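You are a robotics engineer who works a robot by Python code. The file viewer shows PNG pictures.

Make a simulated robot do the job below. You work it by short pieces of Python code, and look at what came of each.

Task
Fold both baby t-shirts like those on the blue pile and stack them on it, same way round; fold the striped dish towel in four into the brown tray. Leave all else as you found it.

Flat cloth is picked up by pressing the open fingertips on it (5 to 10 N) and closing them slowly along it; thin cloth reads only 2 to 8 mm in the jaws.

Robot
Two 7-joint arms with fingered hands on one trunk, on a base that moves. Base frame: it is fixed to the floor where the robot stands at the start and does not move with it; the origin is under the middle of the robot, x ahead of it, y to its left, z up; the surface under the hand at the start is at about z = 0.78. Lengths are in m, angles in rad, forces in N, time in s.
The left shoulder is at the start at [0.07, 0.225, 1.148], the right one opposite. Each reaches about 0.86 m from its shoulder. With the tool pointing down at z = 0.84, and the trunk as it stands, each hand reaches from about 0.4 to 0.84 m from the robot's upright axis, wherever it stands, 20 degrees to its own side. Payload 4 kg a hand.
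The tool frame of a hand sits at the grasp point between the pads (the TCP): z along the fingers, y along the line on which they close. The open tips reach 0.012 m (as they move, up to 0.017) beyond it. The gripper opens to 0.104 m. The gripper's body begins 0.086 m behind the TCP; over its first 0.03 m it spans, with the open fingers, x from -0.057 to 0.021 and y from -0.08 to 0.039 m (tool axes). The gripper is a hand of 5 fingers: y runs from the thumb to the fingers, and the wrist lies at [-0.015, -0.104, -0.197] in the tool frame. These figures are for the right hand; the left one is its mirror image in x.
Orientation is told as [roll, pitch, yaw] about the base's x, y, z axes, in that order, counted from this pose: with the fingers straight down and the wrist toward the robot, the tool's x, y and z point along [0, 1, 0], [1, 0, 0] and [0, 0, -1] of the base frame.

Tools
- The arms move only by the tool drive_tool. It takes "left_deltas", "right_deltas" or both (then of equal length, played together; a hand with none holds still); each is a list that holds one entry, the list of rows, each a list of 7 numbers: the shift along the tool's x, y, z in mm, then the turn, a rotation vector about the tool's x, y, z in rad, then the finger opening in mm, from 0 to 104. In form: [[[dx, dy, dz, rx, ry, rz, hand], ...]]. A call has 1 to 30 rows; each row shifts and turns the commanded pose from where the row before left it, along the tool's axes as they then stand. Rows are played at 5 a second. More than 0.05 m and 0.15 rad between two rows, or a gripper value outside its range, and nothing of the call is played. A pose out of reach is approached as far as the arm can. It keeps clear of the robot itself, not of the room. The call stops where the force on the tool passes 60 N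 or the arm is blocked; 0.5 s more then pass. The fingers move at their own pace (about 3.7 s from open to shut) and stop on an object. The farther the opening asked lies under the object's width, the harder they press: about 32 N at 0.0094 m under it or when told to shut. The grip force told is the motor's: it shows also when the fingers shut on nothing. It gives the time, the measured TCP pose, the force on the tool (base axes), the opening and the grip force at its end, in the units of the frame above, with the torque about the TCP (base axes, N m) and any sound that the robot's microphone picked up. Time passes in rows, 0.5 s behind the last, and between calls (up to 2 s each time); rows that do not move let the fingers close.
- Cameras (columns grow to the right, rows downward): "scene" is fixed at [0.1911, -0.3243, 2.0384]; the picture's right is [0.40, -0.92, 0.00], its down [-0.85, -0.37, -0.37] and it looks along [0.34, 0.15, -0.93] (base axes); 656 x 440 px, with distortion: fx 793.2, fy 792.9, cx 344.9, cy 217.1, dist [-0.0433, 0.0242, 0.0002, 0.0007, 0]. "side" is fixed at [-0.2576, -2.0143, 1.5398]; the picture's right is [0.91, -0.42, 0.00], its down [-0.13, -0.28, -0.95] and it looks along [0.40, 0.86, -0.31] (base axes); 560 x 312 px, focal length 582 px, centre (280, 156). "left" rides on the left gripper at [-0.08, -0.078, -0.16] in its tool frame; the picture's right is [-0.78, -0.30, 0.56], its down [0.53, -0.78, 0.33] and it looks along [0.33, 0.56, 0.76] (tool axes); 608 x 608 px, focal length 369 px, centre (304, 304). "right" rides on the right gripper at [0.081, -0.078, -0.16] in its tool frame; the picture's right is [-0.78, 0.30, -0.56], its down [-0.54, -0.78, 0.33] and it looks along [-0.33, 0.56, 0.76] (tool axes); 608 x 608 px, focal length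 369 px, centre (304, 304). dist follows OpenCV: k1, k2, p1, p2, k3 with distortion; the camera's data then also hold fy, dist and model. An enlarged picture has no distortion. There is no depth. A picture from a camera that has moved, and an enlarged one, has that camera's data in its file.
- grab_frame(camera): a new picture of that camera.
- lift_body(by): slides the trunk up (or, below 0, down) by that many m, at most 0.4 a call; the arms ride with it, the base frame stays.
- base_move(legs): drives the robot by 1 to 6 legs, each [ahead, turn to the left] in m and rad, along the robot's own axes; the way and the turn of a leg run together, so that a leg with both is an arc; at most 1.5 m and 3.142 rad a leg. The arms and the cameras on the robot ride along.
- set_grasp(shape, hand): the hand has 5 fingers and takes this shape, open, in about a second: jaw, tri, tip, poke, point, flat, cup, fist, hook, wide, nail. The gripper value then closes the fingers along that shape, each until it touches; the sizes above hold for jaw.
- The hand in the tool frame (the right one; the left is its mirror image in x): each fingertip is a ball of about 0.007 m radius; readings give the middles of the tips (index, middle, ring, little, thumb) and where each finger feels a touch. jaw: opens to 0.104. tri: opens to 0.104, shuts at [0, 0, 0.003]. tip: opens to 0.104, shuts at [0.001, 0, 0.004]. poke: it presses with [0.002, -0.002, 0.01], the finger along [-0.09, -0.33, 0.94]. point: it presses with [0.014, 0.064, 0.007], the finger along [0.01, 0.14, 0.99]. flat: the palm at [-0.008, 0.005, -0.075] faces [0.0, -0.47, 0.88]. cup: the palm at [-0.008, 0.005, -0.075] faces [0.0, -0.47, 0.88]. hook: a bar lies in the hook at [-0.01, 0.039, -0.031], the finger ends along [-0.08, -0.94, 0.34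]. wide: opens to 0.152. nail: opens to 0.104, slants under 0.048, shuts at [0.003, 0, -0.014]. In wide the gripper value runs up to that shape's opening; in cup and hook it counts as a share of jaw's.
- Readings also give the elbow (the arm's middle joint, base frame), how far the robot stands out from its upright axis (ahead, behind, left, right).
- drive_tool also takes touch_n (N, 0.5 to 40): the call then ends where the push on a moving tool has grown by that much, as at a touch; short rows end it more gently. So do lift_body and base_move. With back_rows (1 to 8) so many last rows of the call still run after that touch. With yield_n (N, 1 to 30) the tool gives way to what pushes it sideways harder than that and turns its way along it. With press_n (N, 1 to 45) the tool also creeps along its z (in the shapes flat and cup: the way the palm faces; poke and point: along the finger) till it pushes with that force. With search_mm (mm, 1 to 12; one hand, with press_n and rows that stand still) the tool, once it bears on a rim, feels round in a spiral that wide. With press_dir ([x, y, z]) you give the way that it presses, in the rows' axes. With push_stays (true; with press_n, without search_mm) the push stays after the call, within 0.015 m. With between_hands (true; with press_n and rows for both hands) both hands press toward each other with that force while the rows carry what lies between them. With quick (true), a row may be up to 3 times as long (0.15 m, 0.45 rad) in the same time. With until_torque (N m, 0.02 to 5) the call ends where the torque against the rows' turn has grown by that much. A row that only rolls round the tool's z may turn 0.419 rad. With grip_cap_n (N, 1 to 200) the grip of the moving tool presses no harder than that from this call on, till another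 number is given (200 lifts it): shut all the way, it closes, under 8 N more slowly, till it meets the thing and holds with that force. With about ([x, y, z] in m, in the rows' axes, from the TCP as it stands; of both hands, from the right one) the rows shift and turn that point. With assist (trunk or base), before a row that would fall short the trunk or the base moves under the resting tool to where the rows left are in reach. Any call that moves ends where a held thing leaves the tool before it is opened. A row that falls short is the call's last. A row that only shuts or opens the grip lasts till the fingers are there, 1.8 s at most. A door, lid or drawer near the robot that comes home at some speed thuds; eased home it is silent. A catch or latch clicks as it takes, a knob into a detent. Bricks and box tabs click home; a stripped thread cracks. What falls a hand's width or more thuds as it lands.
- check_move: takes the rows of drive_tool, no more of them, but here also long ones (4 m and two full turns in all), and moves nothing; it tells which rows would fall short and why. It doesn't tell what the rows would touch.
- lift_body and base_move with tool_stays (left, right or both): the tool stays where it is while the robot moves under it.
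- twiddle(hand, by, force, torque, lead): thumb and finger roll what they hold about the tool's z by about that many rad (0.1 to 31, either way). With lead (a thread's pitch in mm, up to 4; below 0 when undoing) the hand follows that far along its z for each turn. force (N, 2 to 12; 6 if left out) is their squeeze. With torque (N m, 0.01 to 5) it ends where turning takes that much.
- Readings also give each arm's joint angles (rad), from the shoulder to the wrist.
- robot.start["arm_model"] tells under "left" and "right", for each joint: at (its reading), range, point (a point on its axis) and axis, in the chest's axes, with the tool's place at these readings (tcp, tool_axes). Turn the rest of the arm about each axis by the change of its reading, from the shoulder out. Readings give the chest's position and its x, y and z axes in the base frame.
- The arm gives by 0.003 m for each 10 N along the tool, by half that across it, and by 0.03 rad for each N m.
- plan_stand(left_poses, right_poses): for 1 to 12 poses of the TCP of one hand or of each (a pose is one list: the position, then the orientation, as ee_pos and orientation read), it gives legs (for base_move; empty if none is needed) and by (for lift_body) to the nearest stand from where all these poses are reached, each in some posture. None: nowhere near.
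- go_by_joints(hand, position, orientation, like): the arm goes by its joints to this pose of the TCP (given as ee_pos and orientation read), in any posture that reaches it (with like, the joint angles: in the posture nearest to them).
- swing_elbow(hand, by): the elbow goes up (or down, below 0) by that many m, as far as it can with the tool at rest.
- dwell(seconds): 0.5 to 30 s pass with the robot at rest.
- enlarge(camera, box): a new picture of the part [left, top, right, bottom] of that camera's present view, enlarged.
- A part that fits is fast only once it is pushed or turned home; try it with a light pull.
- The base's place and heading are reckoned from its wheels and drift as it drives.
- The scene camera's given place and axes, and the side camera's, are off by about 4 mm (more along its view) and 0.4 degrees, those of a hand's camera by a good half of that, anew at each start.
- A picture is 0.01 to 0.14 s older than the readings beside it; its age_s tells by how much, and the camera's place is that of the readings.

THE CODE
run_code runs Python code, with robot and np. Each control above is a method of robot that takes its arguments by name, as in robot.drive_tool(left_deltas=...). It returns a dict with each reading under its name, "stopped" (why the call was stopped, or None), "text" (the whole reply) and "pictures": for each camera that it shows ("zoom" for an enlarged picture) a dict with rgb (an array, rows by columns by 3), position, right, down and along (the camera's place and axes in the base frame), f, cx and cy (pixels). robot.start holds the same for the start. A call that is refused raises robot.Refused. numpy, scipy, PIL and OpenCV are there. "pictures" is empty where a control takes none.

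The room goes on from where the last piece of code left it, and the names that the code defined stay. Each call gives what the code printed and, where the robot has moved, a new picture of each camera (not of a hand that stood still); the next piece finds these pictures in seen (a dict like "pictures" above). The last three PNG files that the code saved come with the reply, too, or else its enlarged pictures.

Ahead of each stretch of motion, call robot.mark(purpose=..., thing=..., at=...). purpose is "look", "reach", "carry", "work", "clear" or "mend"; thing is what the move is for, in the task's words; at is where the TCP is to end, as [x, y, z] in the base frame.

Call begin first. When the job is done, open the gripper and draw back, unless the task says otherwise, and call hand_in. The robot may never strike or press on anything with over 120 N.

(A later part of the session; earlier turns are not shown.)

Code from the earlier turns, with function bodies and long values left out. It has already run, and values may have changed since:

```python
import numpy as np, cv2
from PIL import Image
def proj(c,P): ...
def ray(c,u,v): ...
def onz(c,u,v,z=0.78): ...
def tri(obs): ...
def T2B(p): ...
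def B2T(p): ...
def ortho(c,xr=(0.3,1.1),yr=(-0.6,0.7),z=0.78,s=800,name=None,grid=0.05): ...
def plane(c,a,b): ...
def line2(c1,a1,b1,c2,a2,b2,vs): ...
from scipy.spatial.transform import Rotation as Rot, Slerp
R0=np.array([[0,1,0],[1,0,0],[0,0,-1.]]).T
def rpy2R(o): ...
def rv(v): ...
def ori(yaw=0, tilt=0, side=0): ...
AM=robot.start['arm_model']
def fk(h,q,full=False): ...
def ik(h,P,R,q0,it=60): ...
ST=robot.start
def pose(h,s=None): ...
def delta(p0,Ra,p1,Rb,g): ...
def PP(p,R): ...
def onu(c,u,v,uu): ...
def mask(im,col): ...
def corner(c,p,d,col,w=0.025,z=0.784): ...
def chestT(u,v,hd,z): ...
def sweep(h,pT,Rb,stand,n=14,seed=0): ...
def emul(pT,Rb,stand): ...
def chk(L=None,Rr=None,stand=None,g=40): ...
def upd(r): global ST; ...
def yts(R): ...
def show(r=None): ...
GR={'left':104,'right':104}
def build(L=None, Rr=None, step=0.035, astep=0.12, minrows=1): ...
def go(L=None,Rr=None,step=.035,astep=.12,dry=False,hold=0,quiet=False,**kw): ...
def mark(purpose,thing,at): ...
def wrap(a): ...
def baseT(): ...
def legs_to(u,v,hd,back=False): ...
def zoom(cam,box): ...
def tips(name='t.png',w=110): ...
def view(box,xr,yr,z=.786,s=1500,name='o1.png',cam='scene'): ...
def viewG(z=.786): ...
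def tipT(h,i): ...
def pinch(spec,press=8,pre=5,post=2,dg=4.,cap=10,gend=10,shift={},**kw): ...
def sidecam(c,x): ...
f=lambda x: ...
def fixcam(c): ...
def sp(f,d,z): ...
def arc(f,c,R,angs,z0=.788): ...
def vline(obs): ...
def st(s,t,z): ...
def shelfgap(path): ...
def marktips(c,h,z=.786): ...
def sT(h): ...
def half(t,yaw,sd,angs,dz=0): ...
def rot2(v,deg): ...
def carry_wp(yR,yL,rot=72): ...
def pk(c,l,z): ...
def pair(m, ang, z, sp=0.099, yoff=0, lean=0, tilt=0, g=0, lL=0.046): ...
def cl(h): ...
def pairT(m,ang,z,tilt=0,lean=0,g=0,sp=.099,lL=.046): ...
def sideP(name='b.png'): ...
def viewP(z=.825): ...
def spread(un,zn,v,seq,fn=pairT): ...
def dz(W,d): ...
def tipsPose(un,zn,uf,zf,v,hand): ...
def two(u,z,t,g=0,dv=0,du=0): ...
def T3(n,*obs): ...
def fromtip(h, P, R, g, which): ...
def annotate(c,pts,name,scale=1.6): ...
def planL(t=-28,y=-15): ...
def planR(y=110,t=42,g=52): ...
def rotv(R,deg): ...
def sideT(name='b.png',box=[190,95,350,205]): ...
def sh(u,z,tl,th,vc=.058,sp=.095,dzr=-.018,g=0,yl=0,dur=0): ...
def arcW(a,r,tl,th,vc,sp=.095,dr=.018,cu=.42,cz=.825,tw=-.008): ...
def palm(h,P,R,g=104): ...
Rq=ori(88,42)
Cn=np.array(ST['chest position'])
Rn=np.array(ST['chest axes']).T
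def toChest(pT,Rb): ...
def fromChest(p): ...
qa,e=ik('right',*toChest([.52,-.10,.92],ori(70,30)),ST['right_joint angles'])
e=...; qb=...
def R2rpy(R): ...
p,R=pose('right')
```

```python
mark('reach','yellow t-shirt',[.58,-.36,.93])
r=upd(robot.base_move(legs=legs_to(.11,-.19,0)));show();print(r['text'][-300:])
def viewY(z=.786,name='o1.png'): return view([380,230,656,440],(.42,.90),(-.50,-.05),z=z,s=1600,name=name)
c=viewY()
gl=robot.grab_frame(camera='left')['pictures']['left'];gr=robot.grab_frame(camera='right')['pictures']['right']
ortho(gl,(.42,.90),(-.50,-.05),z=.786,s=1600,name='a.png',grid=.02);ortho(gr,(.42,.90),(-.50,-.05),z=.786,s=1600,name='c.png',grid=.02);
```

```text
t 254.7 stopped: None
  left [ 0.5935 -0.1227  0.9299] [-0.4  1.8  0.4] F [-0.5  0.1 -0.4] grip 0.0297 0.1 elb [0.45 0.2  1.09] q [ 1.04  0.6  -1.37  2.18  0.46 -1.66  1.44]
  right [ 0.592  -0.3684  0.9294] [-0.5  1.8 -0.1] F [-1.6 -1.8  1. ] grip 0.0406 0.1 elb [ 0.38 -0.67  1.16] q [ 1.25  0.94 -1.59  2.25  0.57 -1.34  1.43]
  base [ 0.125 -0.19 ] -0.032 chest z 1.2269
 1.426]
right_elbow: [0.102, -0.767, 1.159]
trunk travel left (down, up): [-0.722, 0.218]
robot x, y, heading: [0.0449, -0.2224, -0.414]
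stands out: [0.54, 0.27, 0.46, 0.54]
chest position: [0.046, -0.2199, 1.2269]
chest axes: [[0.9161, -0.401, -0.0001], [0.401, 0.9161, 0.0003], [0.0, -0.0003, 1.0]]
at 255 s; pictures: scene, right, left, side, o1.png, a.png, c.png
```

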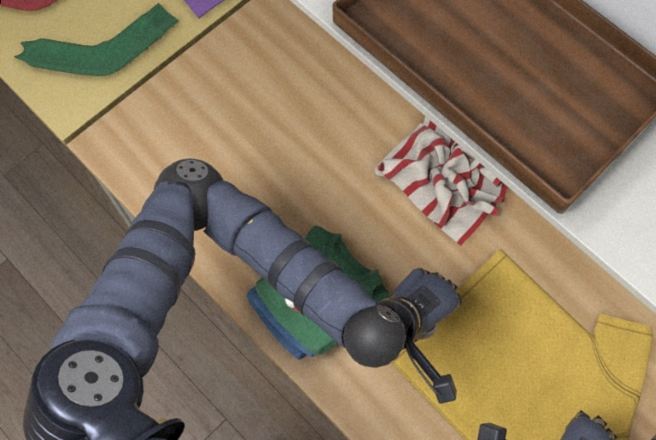

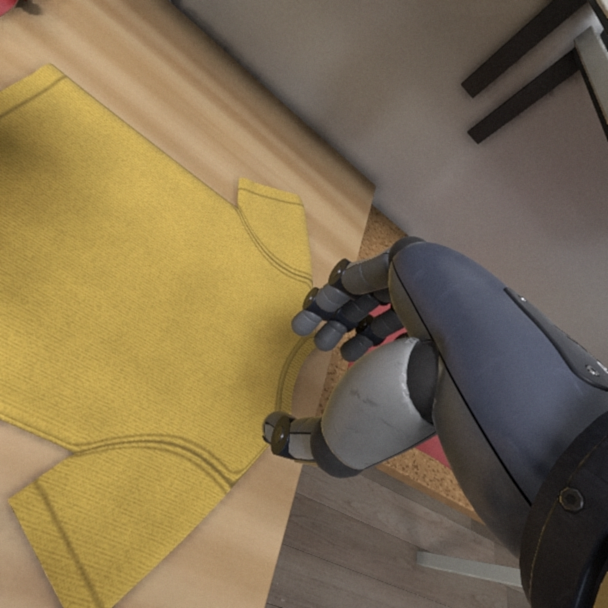

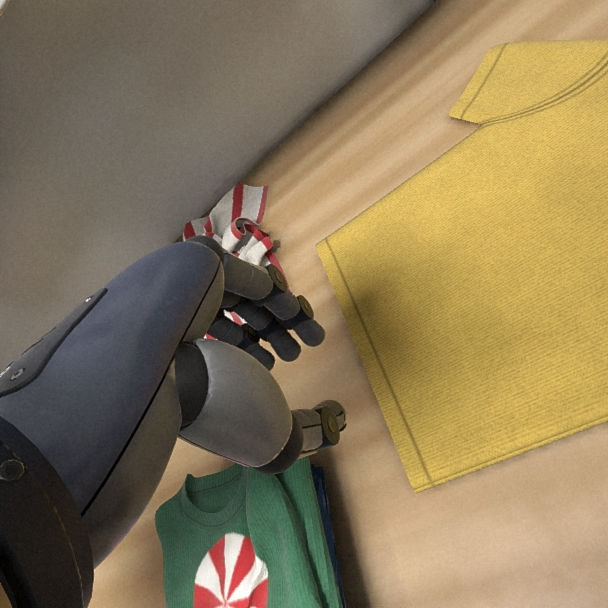

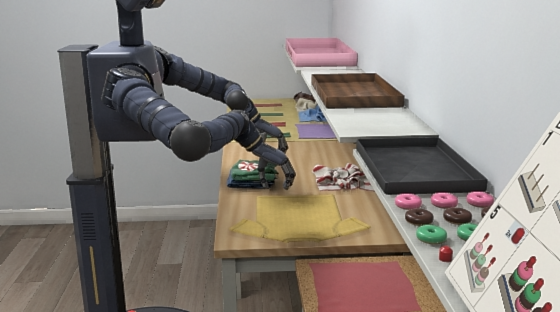

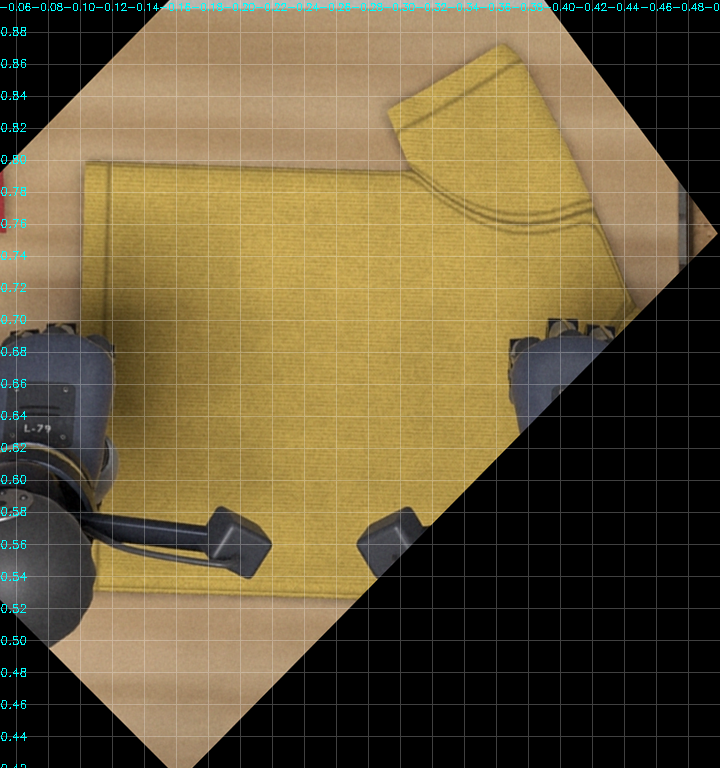

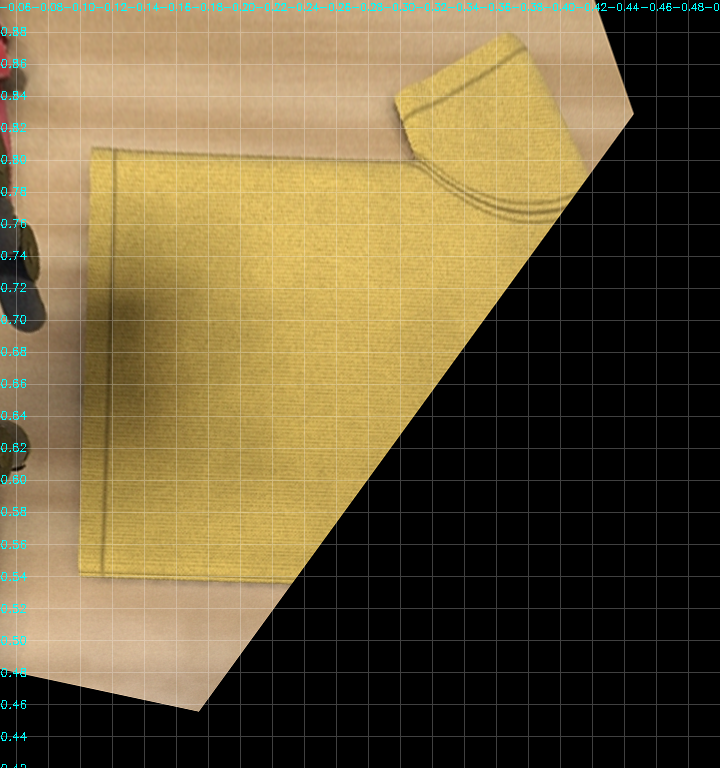

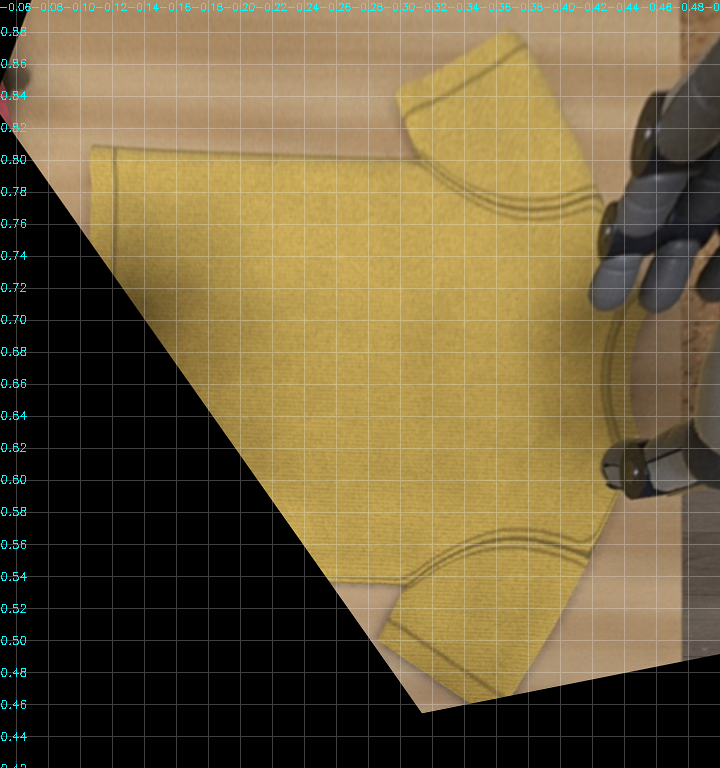

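```python
OY=np.array([.6745,-.103]);aY=np.array([-.033,-.9995]);nY=np.array([.9995,-.033])
def Y(s,t,z): return [*(OY+aY*s+nY*t),z]
def sY(h):
    p=B2T(pose(h)[0]);return round(float((p[:2]-OY)@aY),4),round(float((p[:2]-OY)@nY),4),round(float(p[2]),4)
yL,yR=-2,-2
L=[(Y(.024,.02,.87),ori(yL,2),30),(Y(.026,.085,.825),ori(yL,2),30),(Y(.026,.1045,.804),ori(yL,2),30)]
W=[(Y(.256,.04,.87),ori(yR,2),36),(Y(.252,.145,.827),ori(yR,2),36),(Y(.251,.171,.804),ori(yR,2),36)]
go(L,W,dry=True)
rows,path=build(L,W);assert min(shelfgap(path).values())>.01
mark('reach','yellow t-shirt',W[-1][0])
go(L,W,step=.03)
print(sY('left'),sY('right'))
a,b=tips(w=150);Image.fromarray(np.hstack([marktips(a,'left'),marktips(b,'right')])).save('t.png')
def sideY(name='b.png',box=[235,175,385,255]): return sideT(name,box)
sideY();
```

```text
9 rows; shelf gap {'left': 0.077, 'right': 0.038}
every row is in reach
t 257.3 stopped: None
  left [ 0.7782 -0.1326  0.8039] [-2.1  2.1 -0.2] F [-1.8 -1.1  1.5] grip 0.03 0.2 elb [0.47 0.12 1.06] q [ 1.01  0.35 -1.38  1.27  0.45 -1.02  1.13]
  right [ 0.8375 -0.3601  0.8041] [-2.1  2.  -0.2] F [-1.2 -0.4  2.4] grip 0.0347 0.0 elb [ 0.48 -0.52  1.1 ] q [ 1.18  0.36 -1.59  0.96  0.76 -0.75  0.99]
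  base [ 0.125 -0.19 ] -0.034 chest z 1.2264
(0.0261, 0.1046, 0.8039) (0.2515, 0.1714, 0.8041)
at 257 s; pictures: scene, right, left, side, t.png, b.png
```

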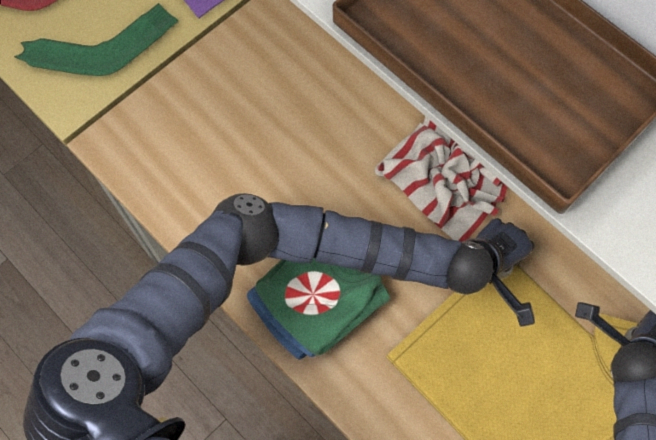

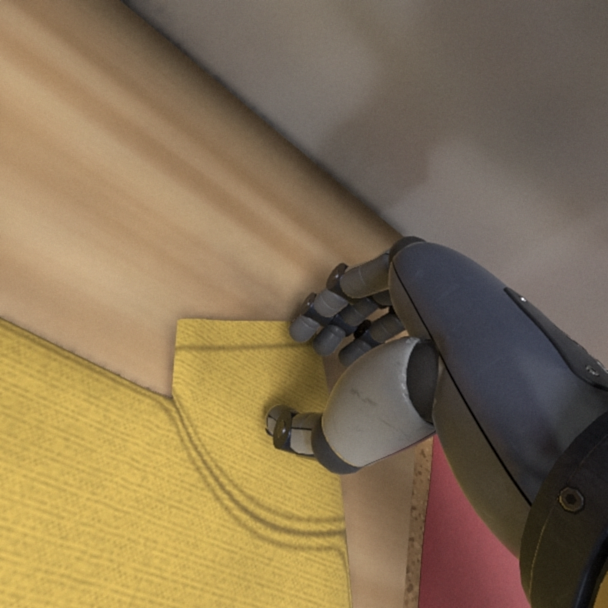

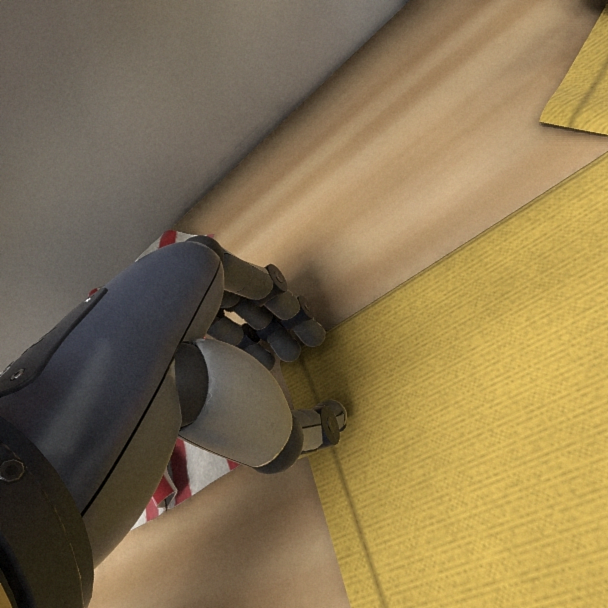

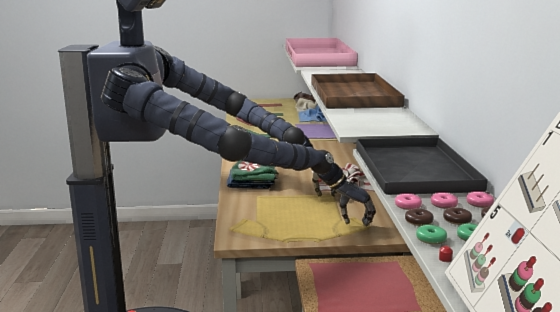

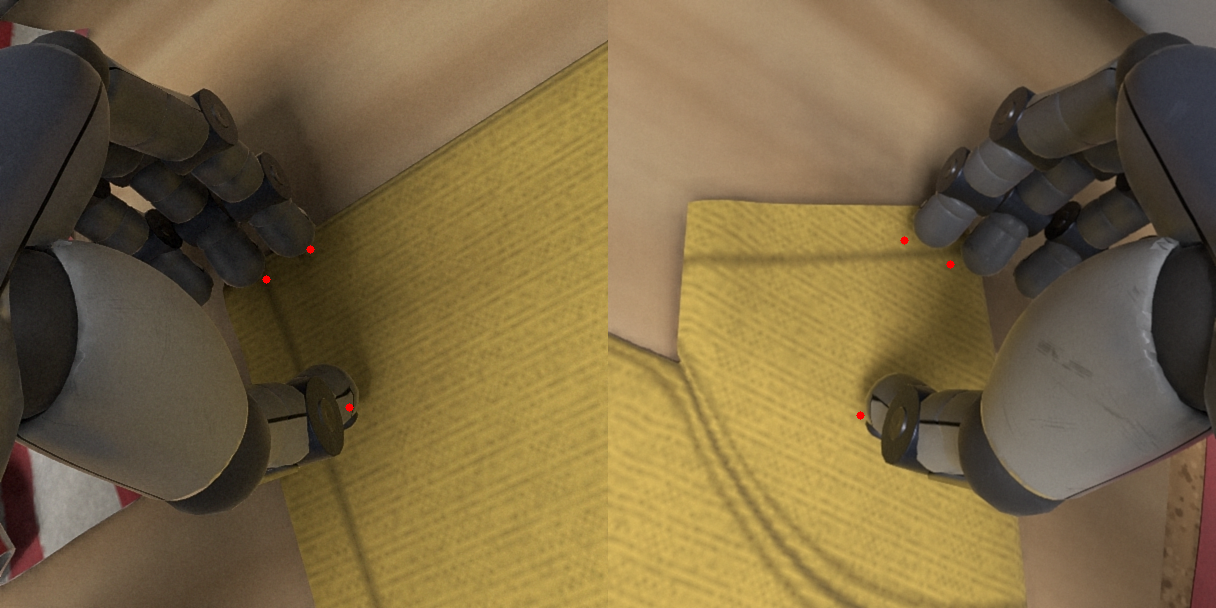

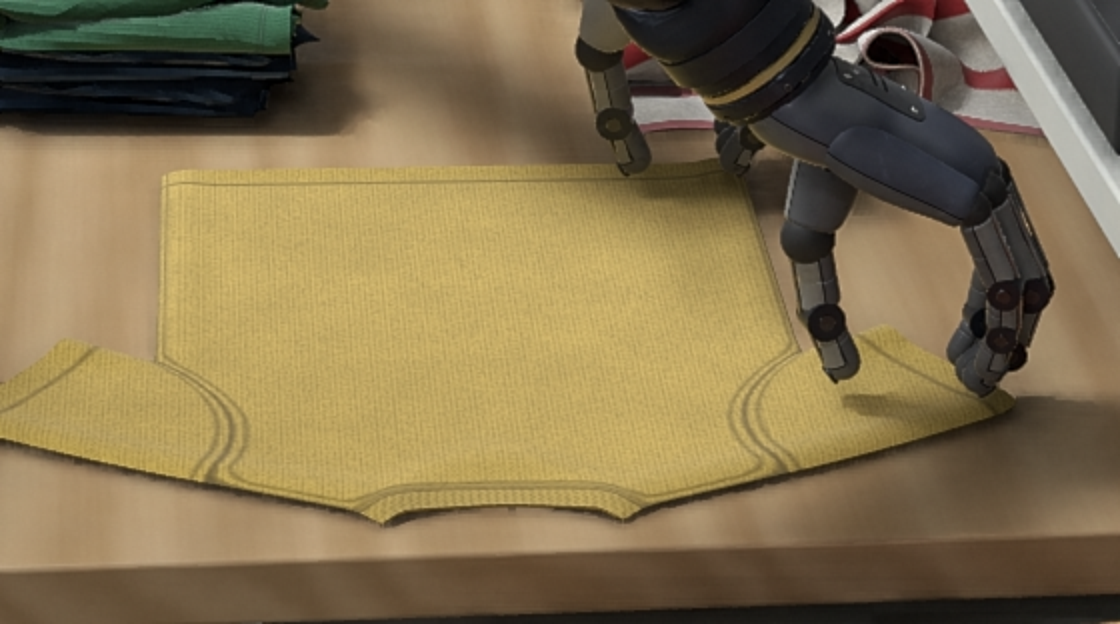

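```python
mark('work','yellow t-shirt: fold the far side in',Y(.251,.03,.815))
pinch({'left':-1.5,'right':-1.4},shift={'left':[-.001,0,0]},cap=11)
print(sY('left'),sY('right'))
up=.005
L=[(Y(.026,.086,.800+up),ori(yL,2),0),(Y(.026,.080,.812+up),ori(yL,3),0),(Y(.026,.072,.820+up),ori(yL,5),0)]
W=[(Y(.251,.149,.806+up),ori(yR,2),0),(Y(.251,.134,.832+up),ori(yR,3),0),(Y(.252,.108,.852+up),ori(yR,5),0)]
go(L,W,step=.016)
print(sY('left'),sY('right'))
a,b=tips(w=170);sideY();
```

```text
t 260.4 stopped: None
  left [ 0.7634 -0.1331  0.7905] [-2.1  2.7 -0.3] F [1.4 0.2 8.4] grip 0.0162 11.1 elb [0.47 0.13 1.05] q [ 0.96  0.36 -1.39  1.3   0.4  -1.02  1.18]
  right [ 0.8199 -0.3586  0.7908] [-2.1  2.5 -0.1] F [ 1.  -2.6  7. ] grip 0.0119 10.9 elb [ 0.47 -0.53  1.1 ] q [ 1.14  0.39 -1.59  1.03  0.68 -0.76  1.06]
  base [ 0.125 -0.19 ] -0.034 chest z 1.2265
left [[-0.0056, 0.011, 0.0022], [0.0107, 0.0121, 0.001], [0.0265, 0.0095, 0.0003], [0.0435, 0.012, -0.0121], [-0.0017, -0.0036, -0.0011]]
right [[0.0055, 0.0088, 0.0026], [-0.0113, 0.0095, 0.0019], [-0.0281, 0.0074, 0.0001], [-0.0424, 0.0104, -0.0114], [-0.0005, -0.0024, -0.0013]]
(0.0271, 0.0899, 0.7905) (0.2507, 0.1537, 0.7908)
t 261.9 stopped: stopped in row 4 (right hand): the held thing left the tool; the commanded pose is now the measured one
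  left [ 0.7537 -0.1311  0.8112] [-2.1  2.3  0.3] F [-0.5 -0.1 -0.5] grip 0.0102 11.5 elb [0.47 0.14 1.06] q [ 0.98  0.4  -1.37  1.4   0.41 -1.1   1.18]
  right [ 0.8018 -0.3593  0.8296] [-2.2  2.2  0.3] F [ 1.7 -0.8 -0.7] grip 0.0 7.9 elb [ 0.46 -0.56  1.11] q [ 1.18  0.49 -1.56  1.25  0.67 -0.88  1.1 ]
  base [ 0.125 -0.19 ] -0.034 chest z 1.2264
(0.0255, 0.0801, 0.8112) (0.252, 0.1357, 0.8296)
at 262 s; pictures: scene, right, left, side, t.png, b.png
```

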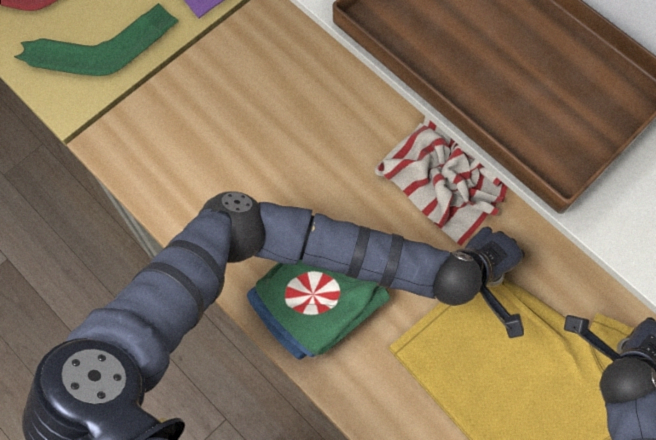

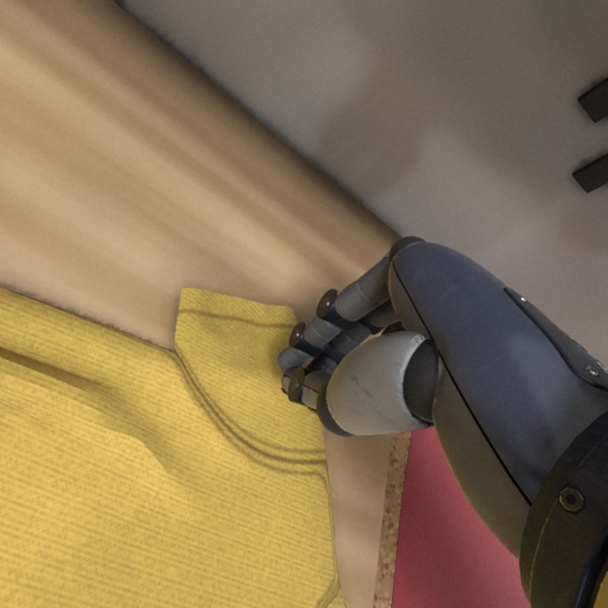

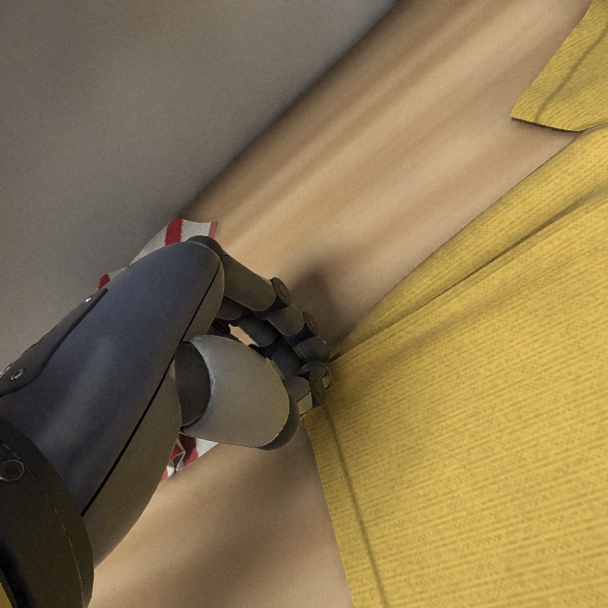

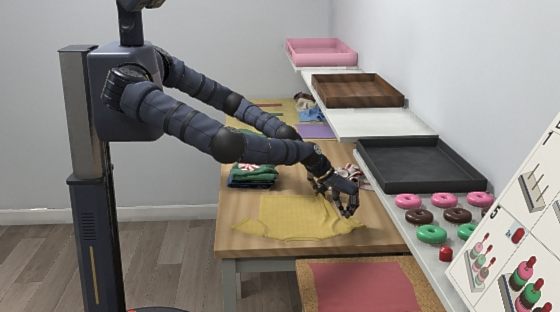

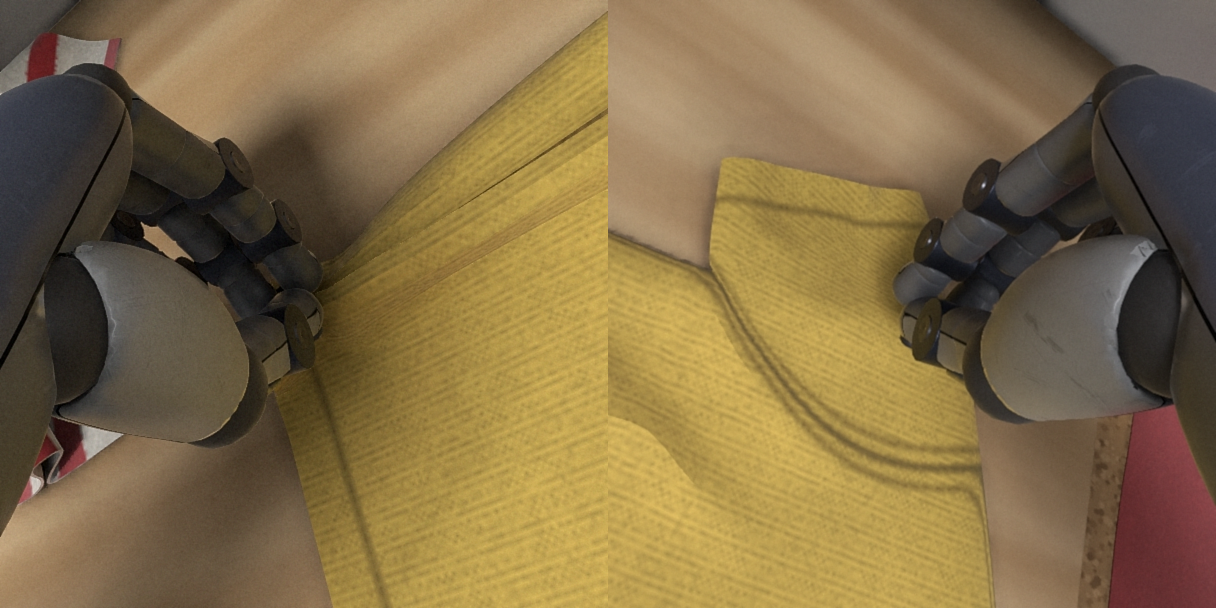

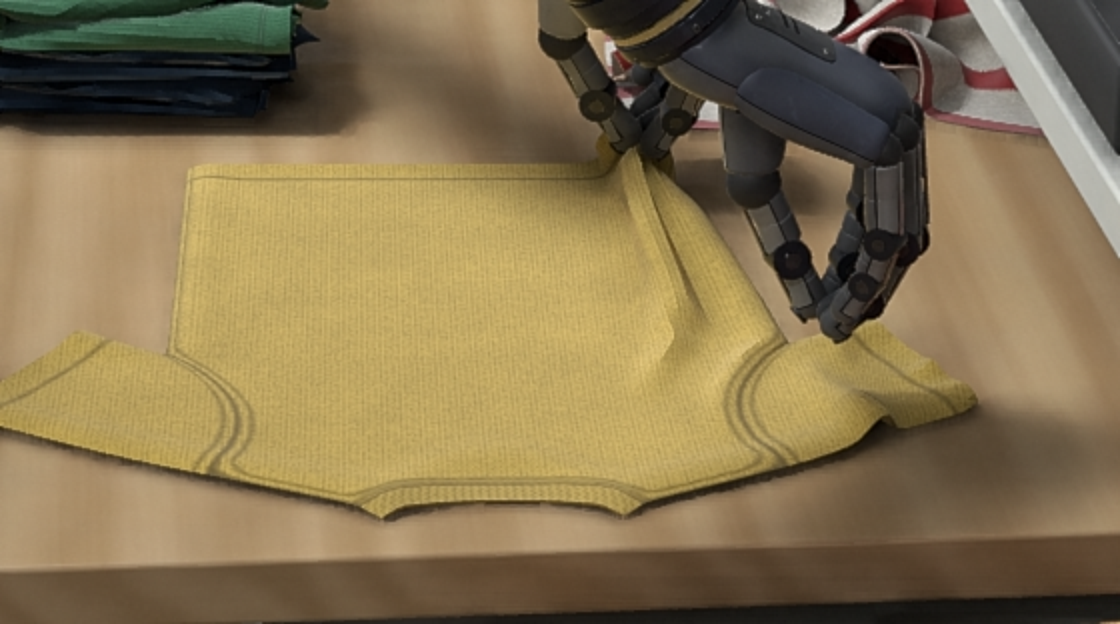

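```python
gr=robot.grab_frame(camera='right')['pictures']['right']
ortho(gr,(.70,.92),(-.46,-.24),z=.785,s=3000,name='c.png',grid=.02);
c=view([440,240,656,440],(.50,.90),(-.48,-.08),z=.786,s=1800)
```

```text
at 262 s; pictures: c.png, o1.png
```

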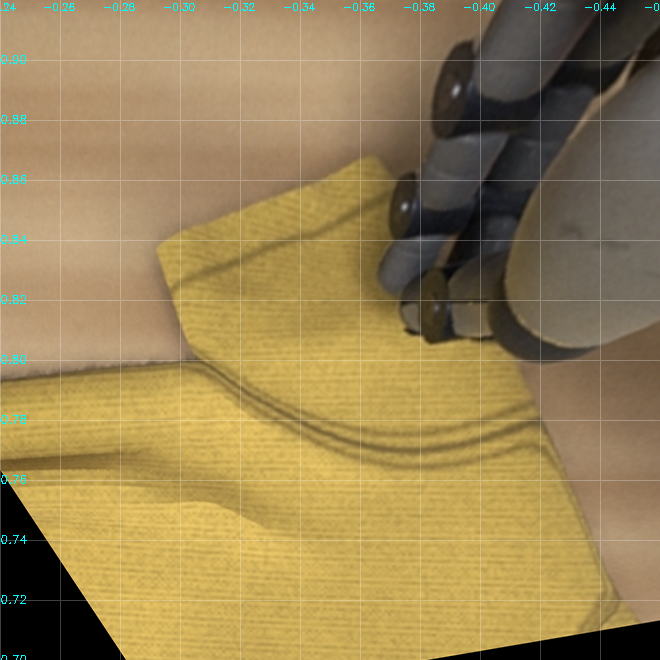

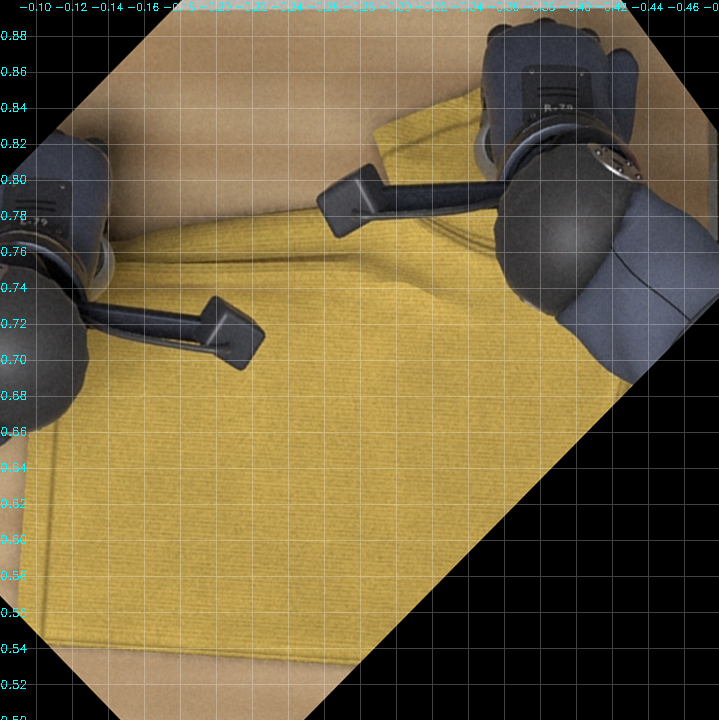

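```python
mark('mend','yellow t-shirt: far sleeve',[.820,-.358,.792])
go(None,[([.812,-.359,.826],ori(yR,2),50),([.820,-.358,.816],ori(yR,2),50),([.820,-.358,.802],ori(yR,2),50)],step=.0045,quiet=True)
print(ST['right_grip_width'])
pinch({'right':-1.25},cap=11)
A=zoom('right',[188,270,388,470])
print(sY('left'),sY('right'))
W=[(Y(.251,.126,.806+up),ori(yR,2),0),(Y(.251,.118,.824+up),ori(yR,3),0)]
go(None,W,step=.012)
print(sY('left'),sY('right'))
B=zoom('right',[188,270,388,470]);Image.fromarray(np.hstack([A['rgb'],B['rgb']])).save('t.png');sideY();
```

```text
0.0495
t 268.4 stopped: None
  left [ 0.753  -0.1307  0.8118] [-2.1  2.3  0.3] F [-0.7  0.1 -0.6] grip 0.004 10.7 elb [0.47 0.14 1.06] q [ 0.98  0.4  -1.37  1.4   0.41 -1.1   1.18]
  right [ 0.797  -0.3561  0.7909] [-2.   2.3  0.1] F [ 0.5 -1.3 10.9] grip 0.0135 11.5 elb [ 0.46 -0.55  1.09] q [ 1.11  0.46 -1.56  1.17  0.6  -0.82  1.12]
  base [ 0.125 -0.19 ] -0.034 chest z 1.2264
right [[0.0042, 0.0119, 0.0033], [-0.0116, 0.0112, 0.0021], [-0.0281, 0.0103, 0.0004], [-0.0428, 0.0106, -0.0123], [0.001, -0.0039, -0.0002]]
(0.0251, 0.0794, 0.8118) (0.2489, 0.1308, 0.7909)
t 269.7 stopped: None
  left [ 0.7535 -0.1311  0.8115] [-2.1  2.3  0.3] F [-0.4  0.2  0. ] grip 0.004 11.5 elb [0.47 0.14 1.06] q [ 0.98  0.4  -1.37  1.4   0.41 -1.1   1.18]
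  right [ 0.7824 -0.3593  0.8245] [-2.1  2.8 -0.2] F [ 1.3 -3.2  1.6] grip 0.0069 11.2 elb [ 0.45 -0.57  1.1 ] q [ 1.13  0.53 -1.53  1.34  0.59 -0.92  1.15]
  base [ 0.125 -0.19 ] -0.034 chest z 1.2264
(0.0255, 0.0799, 0.8115) (0.2526, 0.1163, 0.8245)
at 270 s; pictures: scene, right, left, side, t.png, b.png
```

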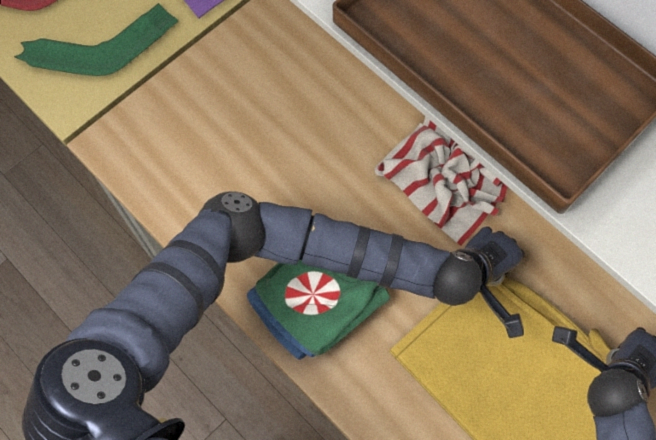

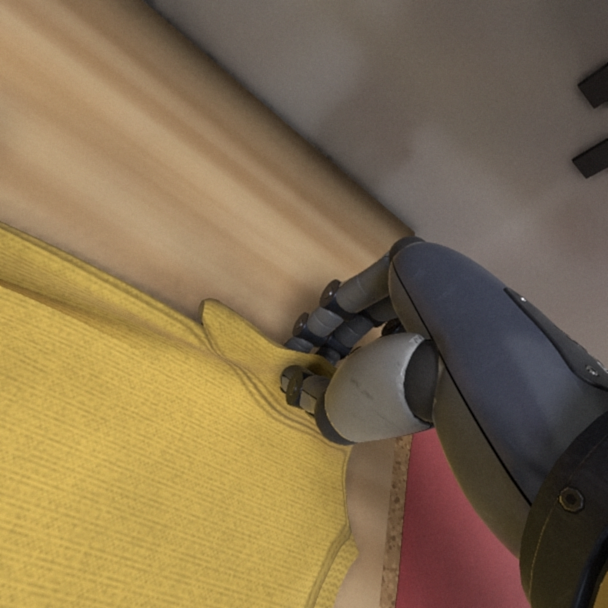

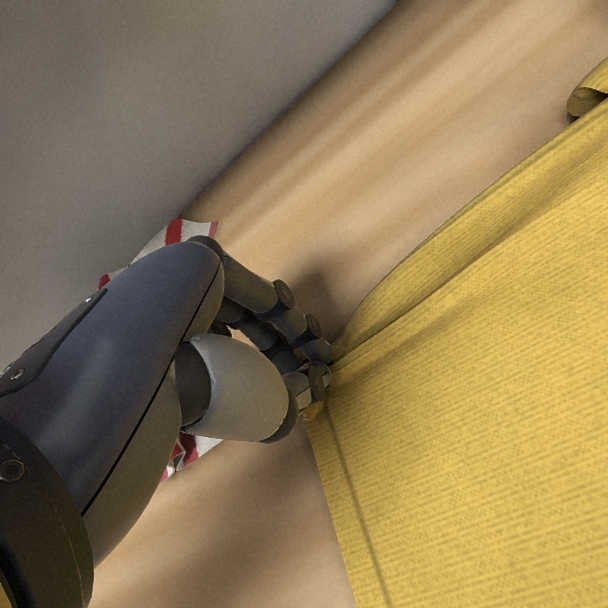

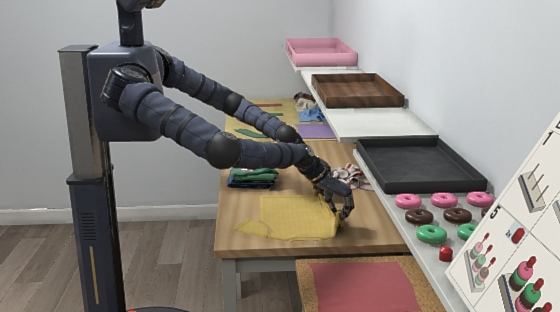

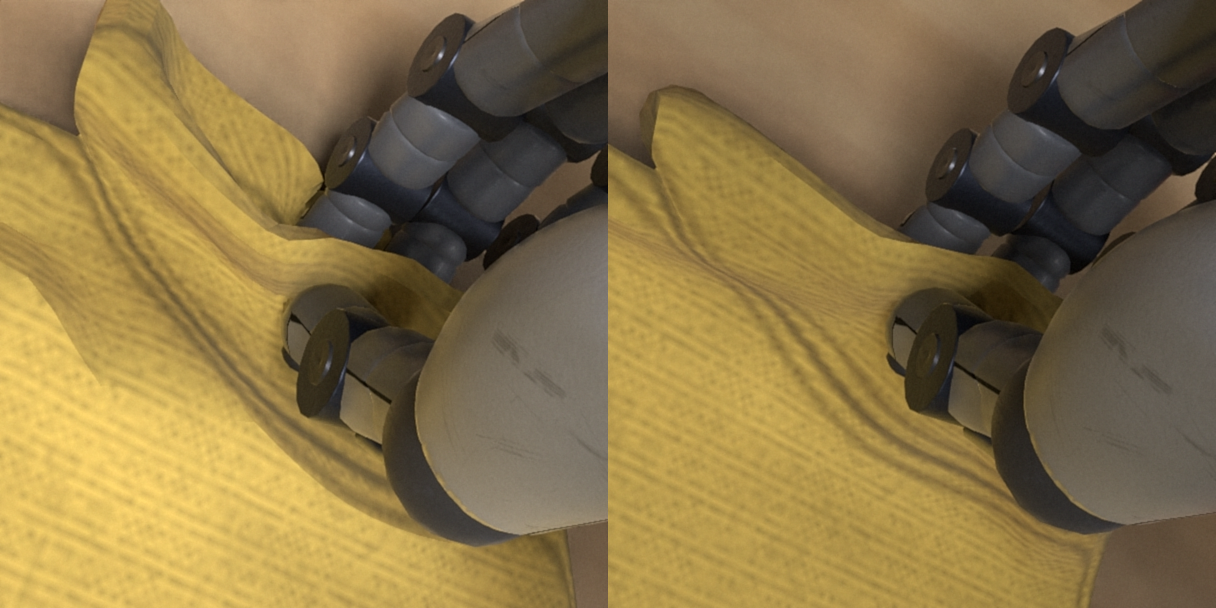

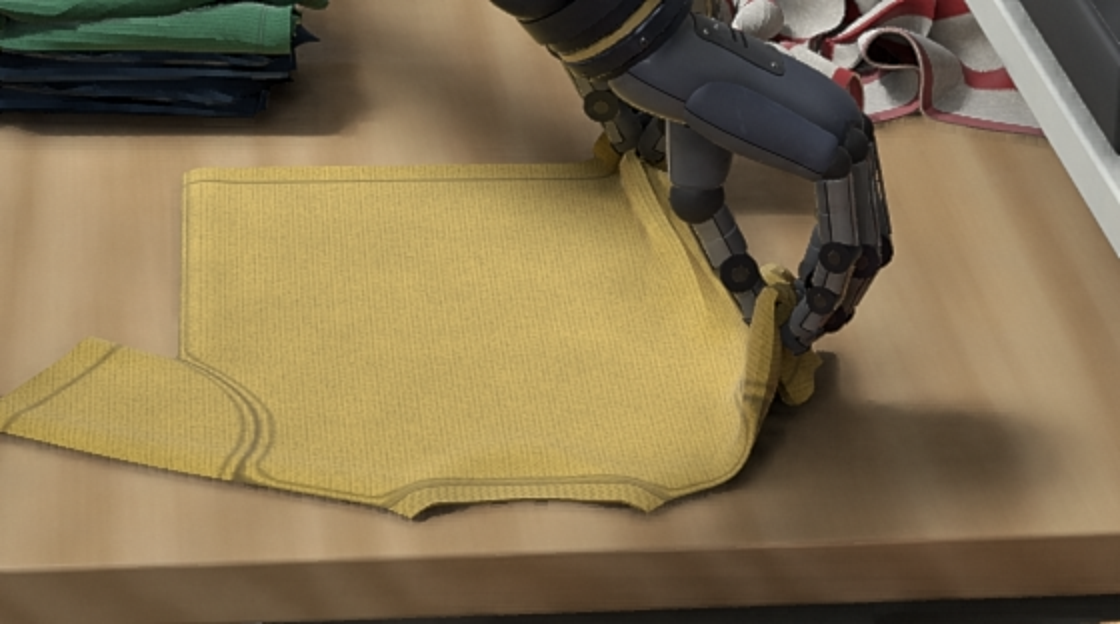

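```python
OY=OY+[.011,0]
mark('work','yellow t-shirt: fold the far side in',Y(.253,.038,.817))
L=[(Y(.026,t,z),ori(yL,k),0) for t,z,k in((.065,.817,4),(.058,.822,6),(.050,.821,9),(.043,.813,12))]
W=[(Y(s,t,z),ori(yR,k),0) for s,t,z,k in((.253,.088,.838,5),(.254,.068,.843,7),(.255,.050,.835,10),(.256,.038,.818,12))]
go(L,W,step=.012,astep=.08)
print(sY('left'),sY('right'))
a,b=tips(w=170);sideY();c=view([440,240,656,440],(.50,.90),(-.48,-.08),z=.79,s=1800)
```

```text
t 272.1 stopped: None
  left [ 0.7275 -0.1308  0.813 ] [-2.  11.9 -0.2] F [ 0.3  0.  -0.4] grip 0.004 10.7 elb [0.44 0.16 1.04] q [ 0.88  0.47 -1.39  1.59  0.12 -1.13  1.36]
  right [ 0.7151 -0.3601  0.8179] [-2.  12.   0.1] F [ 1.  -0.1  2.6] grip 0.0063 11.4 elb [ 0.4  -0.62  1.08] q [ 0.99  0.69 -1.54  1.7   0.18 -1.02  1.45]
  base [ 0.125 -0.19 ] -0.034 chest z 1.2266
(0.0264, 0.0429, 0.813) (0.256, 0.038, 0.8179)
at 272 s; pictures: scene, right, left, side, t.png, b.png, o1.png
```

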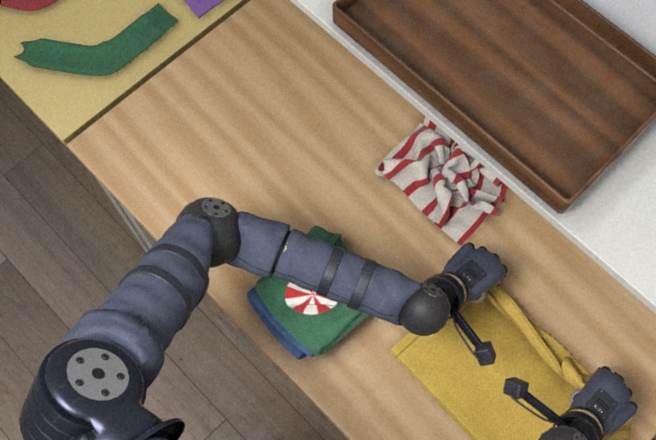

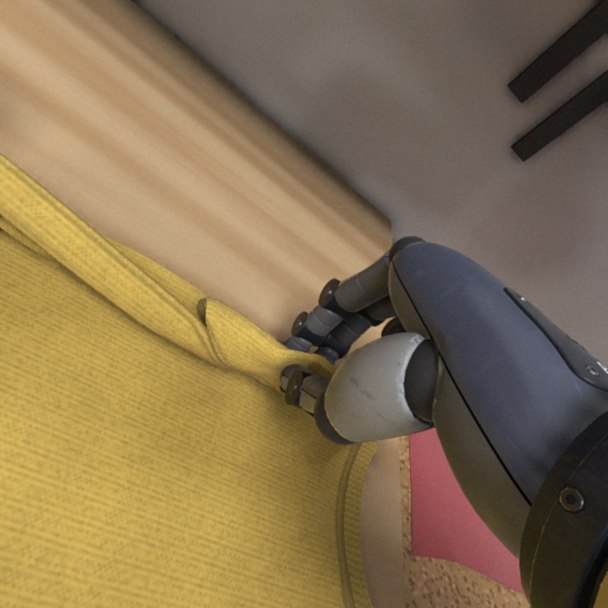

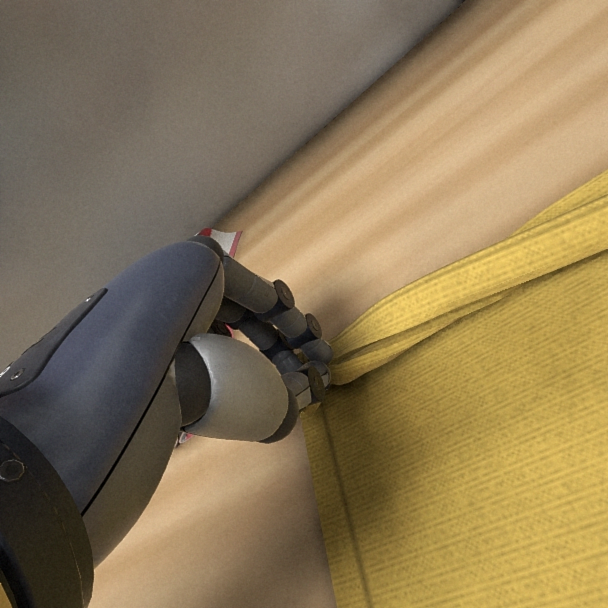

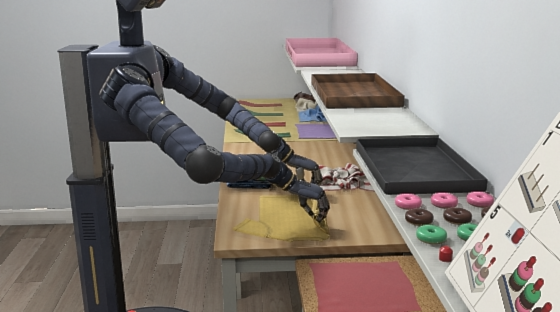

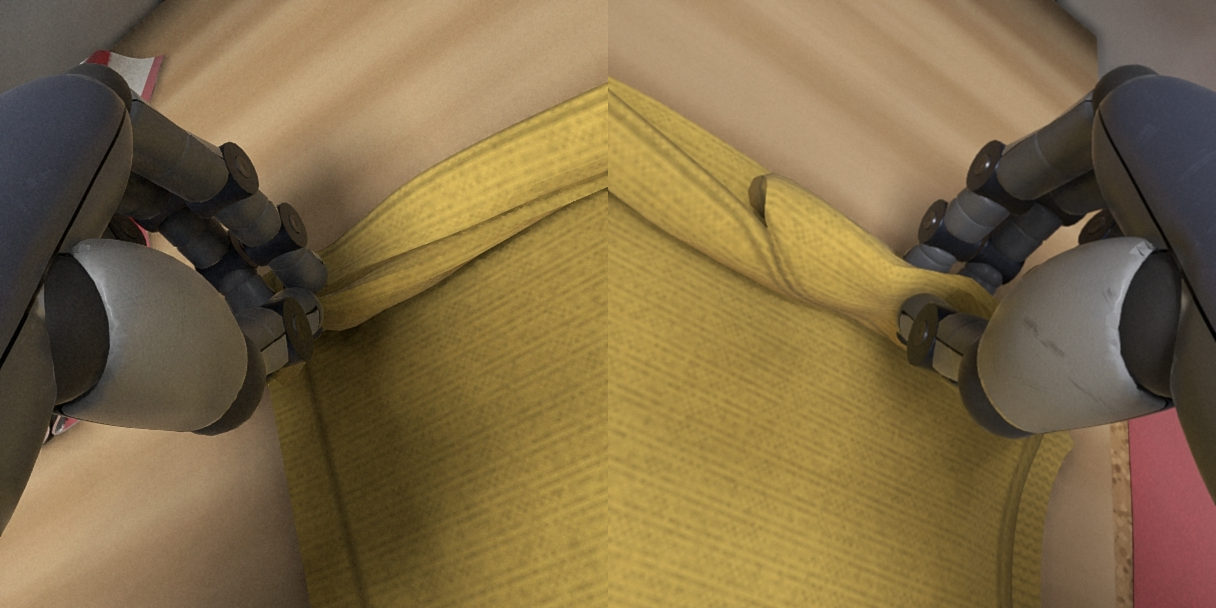

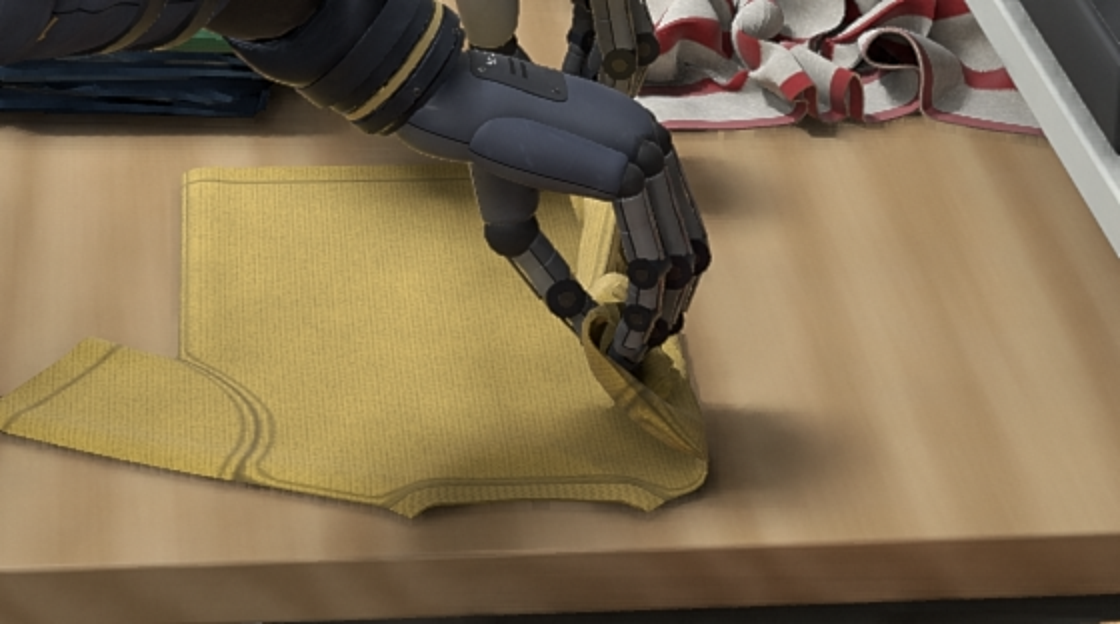

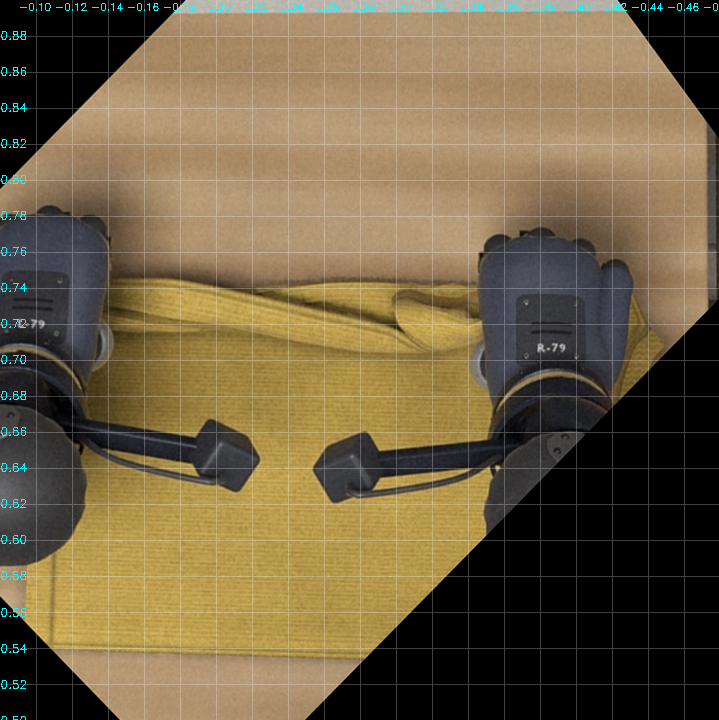

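```python
L=[(Y(s,t,z),ori(yL,k),g) for s,t,z,k,g in((.026,.043,.814,10,12),(.026,.043,.819,7,19),(.027,.044,.826,3,26),(.029,.050,.831,-2,33),(.032,.058,.828,-7,40),(.034,.065,.818,-11,44),(.035,.062,.809,-12,44))]
W=[(Y(s,t,z),ori(yR,k),g) for s,t,z,k,g in((.256,.037,.818,10,13),(.256,.037,.823,7,20),(.254,.040,.831,3,27),(.250,.051,.837,-2,34),(.244,.066,.833,-7,41),(.240,.076,.821,-11,44),(.239,.072,.812,-12,44))]
mark('work','yellow t-shirt: stroke the far flap flat',Y(.24,-.08,.812))
go(L,W,step=.02,astep=.1,quiet=True)
a,b=tips('c.png',w=170);sideY('a.png')
L=[(Y(.035,.04,.8095),ori(yL,-12),44),(Y(.035,.012,.8105),ori(yL,-12),44)]
W=[(Y(.240,.045,.8125),ori(yR,-12),44),(Y(.242,.01,.8125),ori(yR,-12),44)]
go(L,W,step=.009)
a,b=tips(w=170);sideY();
```

```text
t 276.2 stopped: None
  left [ 0.6969 -0.1381  0.8096] [ -2.  -11.9   0.1] F [-0.9 -0.5  0.8] grip 0.0419 0.0 elb [0.47 0.14 1.06] q [ 0.98  0.4  -1.34  1.46  0.65 -1.28  1.09]
  right [ 0.6871 -0.3451  0.8121] [ -1.9 -12.   -0.1] F [ 2.7 -0.9  1.3] grip 0.0429 0.2 elb [ 0.44 -0.59  1.11] q [ 1.14  0.61 -1.56  1.56  0.81 -1.12  1.13]
  base [ 0.125 -0.19 ] -0.034 chest z 1.2257
at 276 s; pictures: scene, right, left, side, a.png, t.png, b.png
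```

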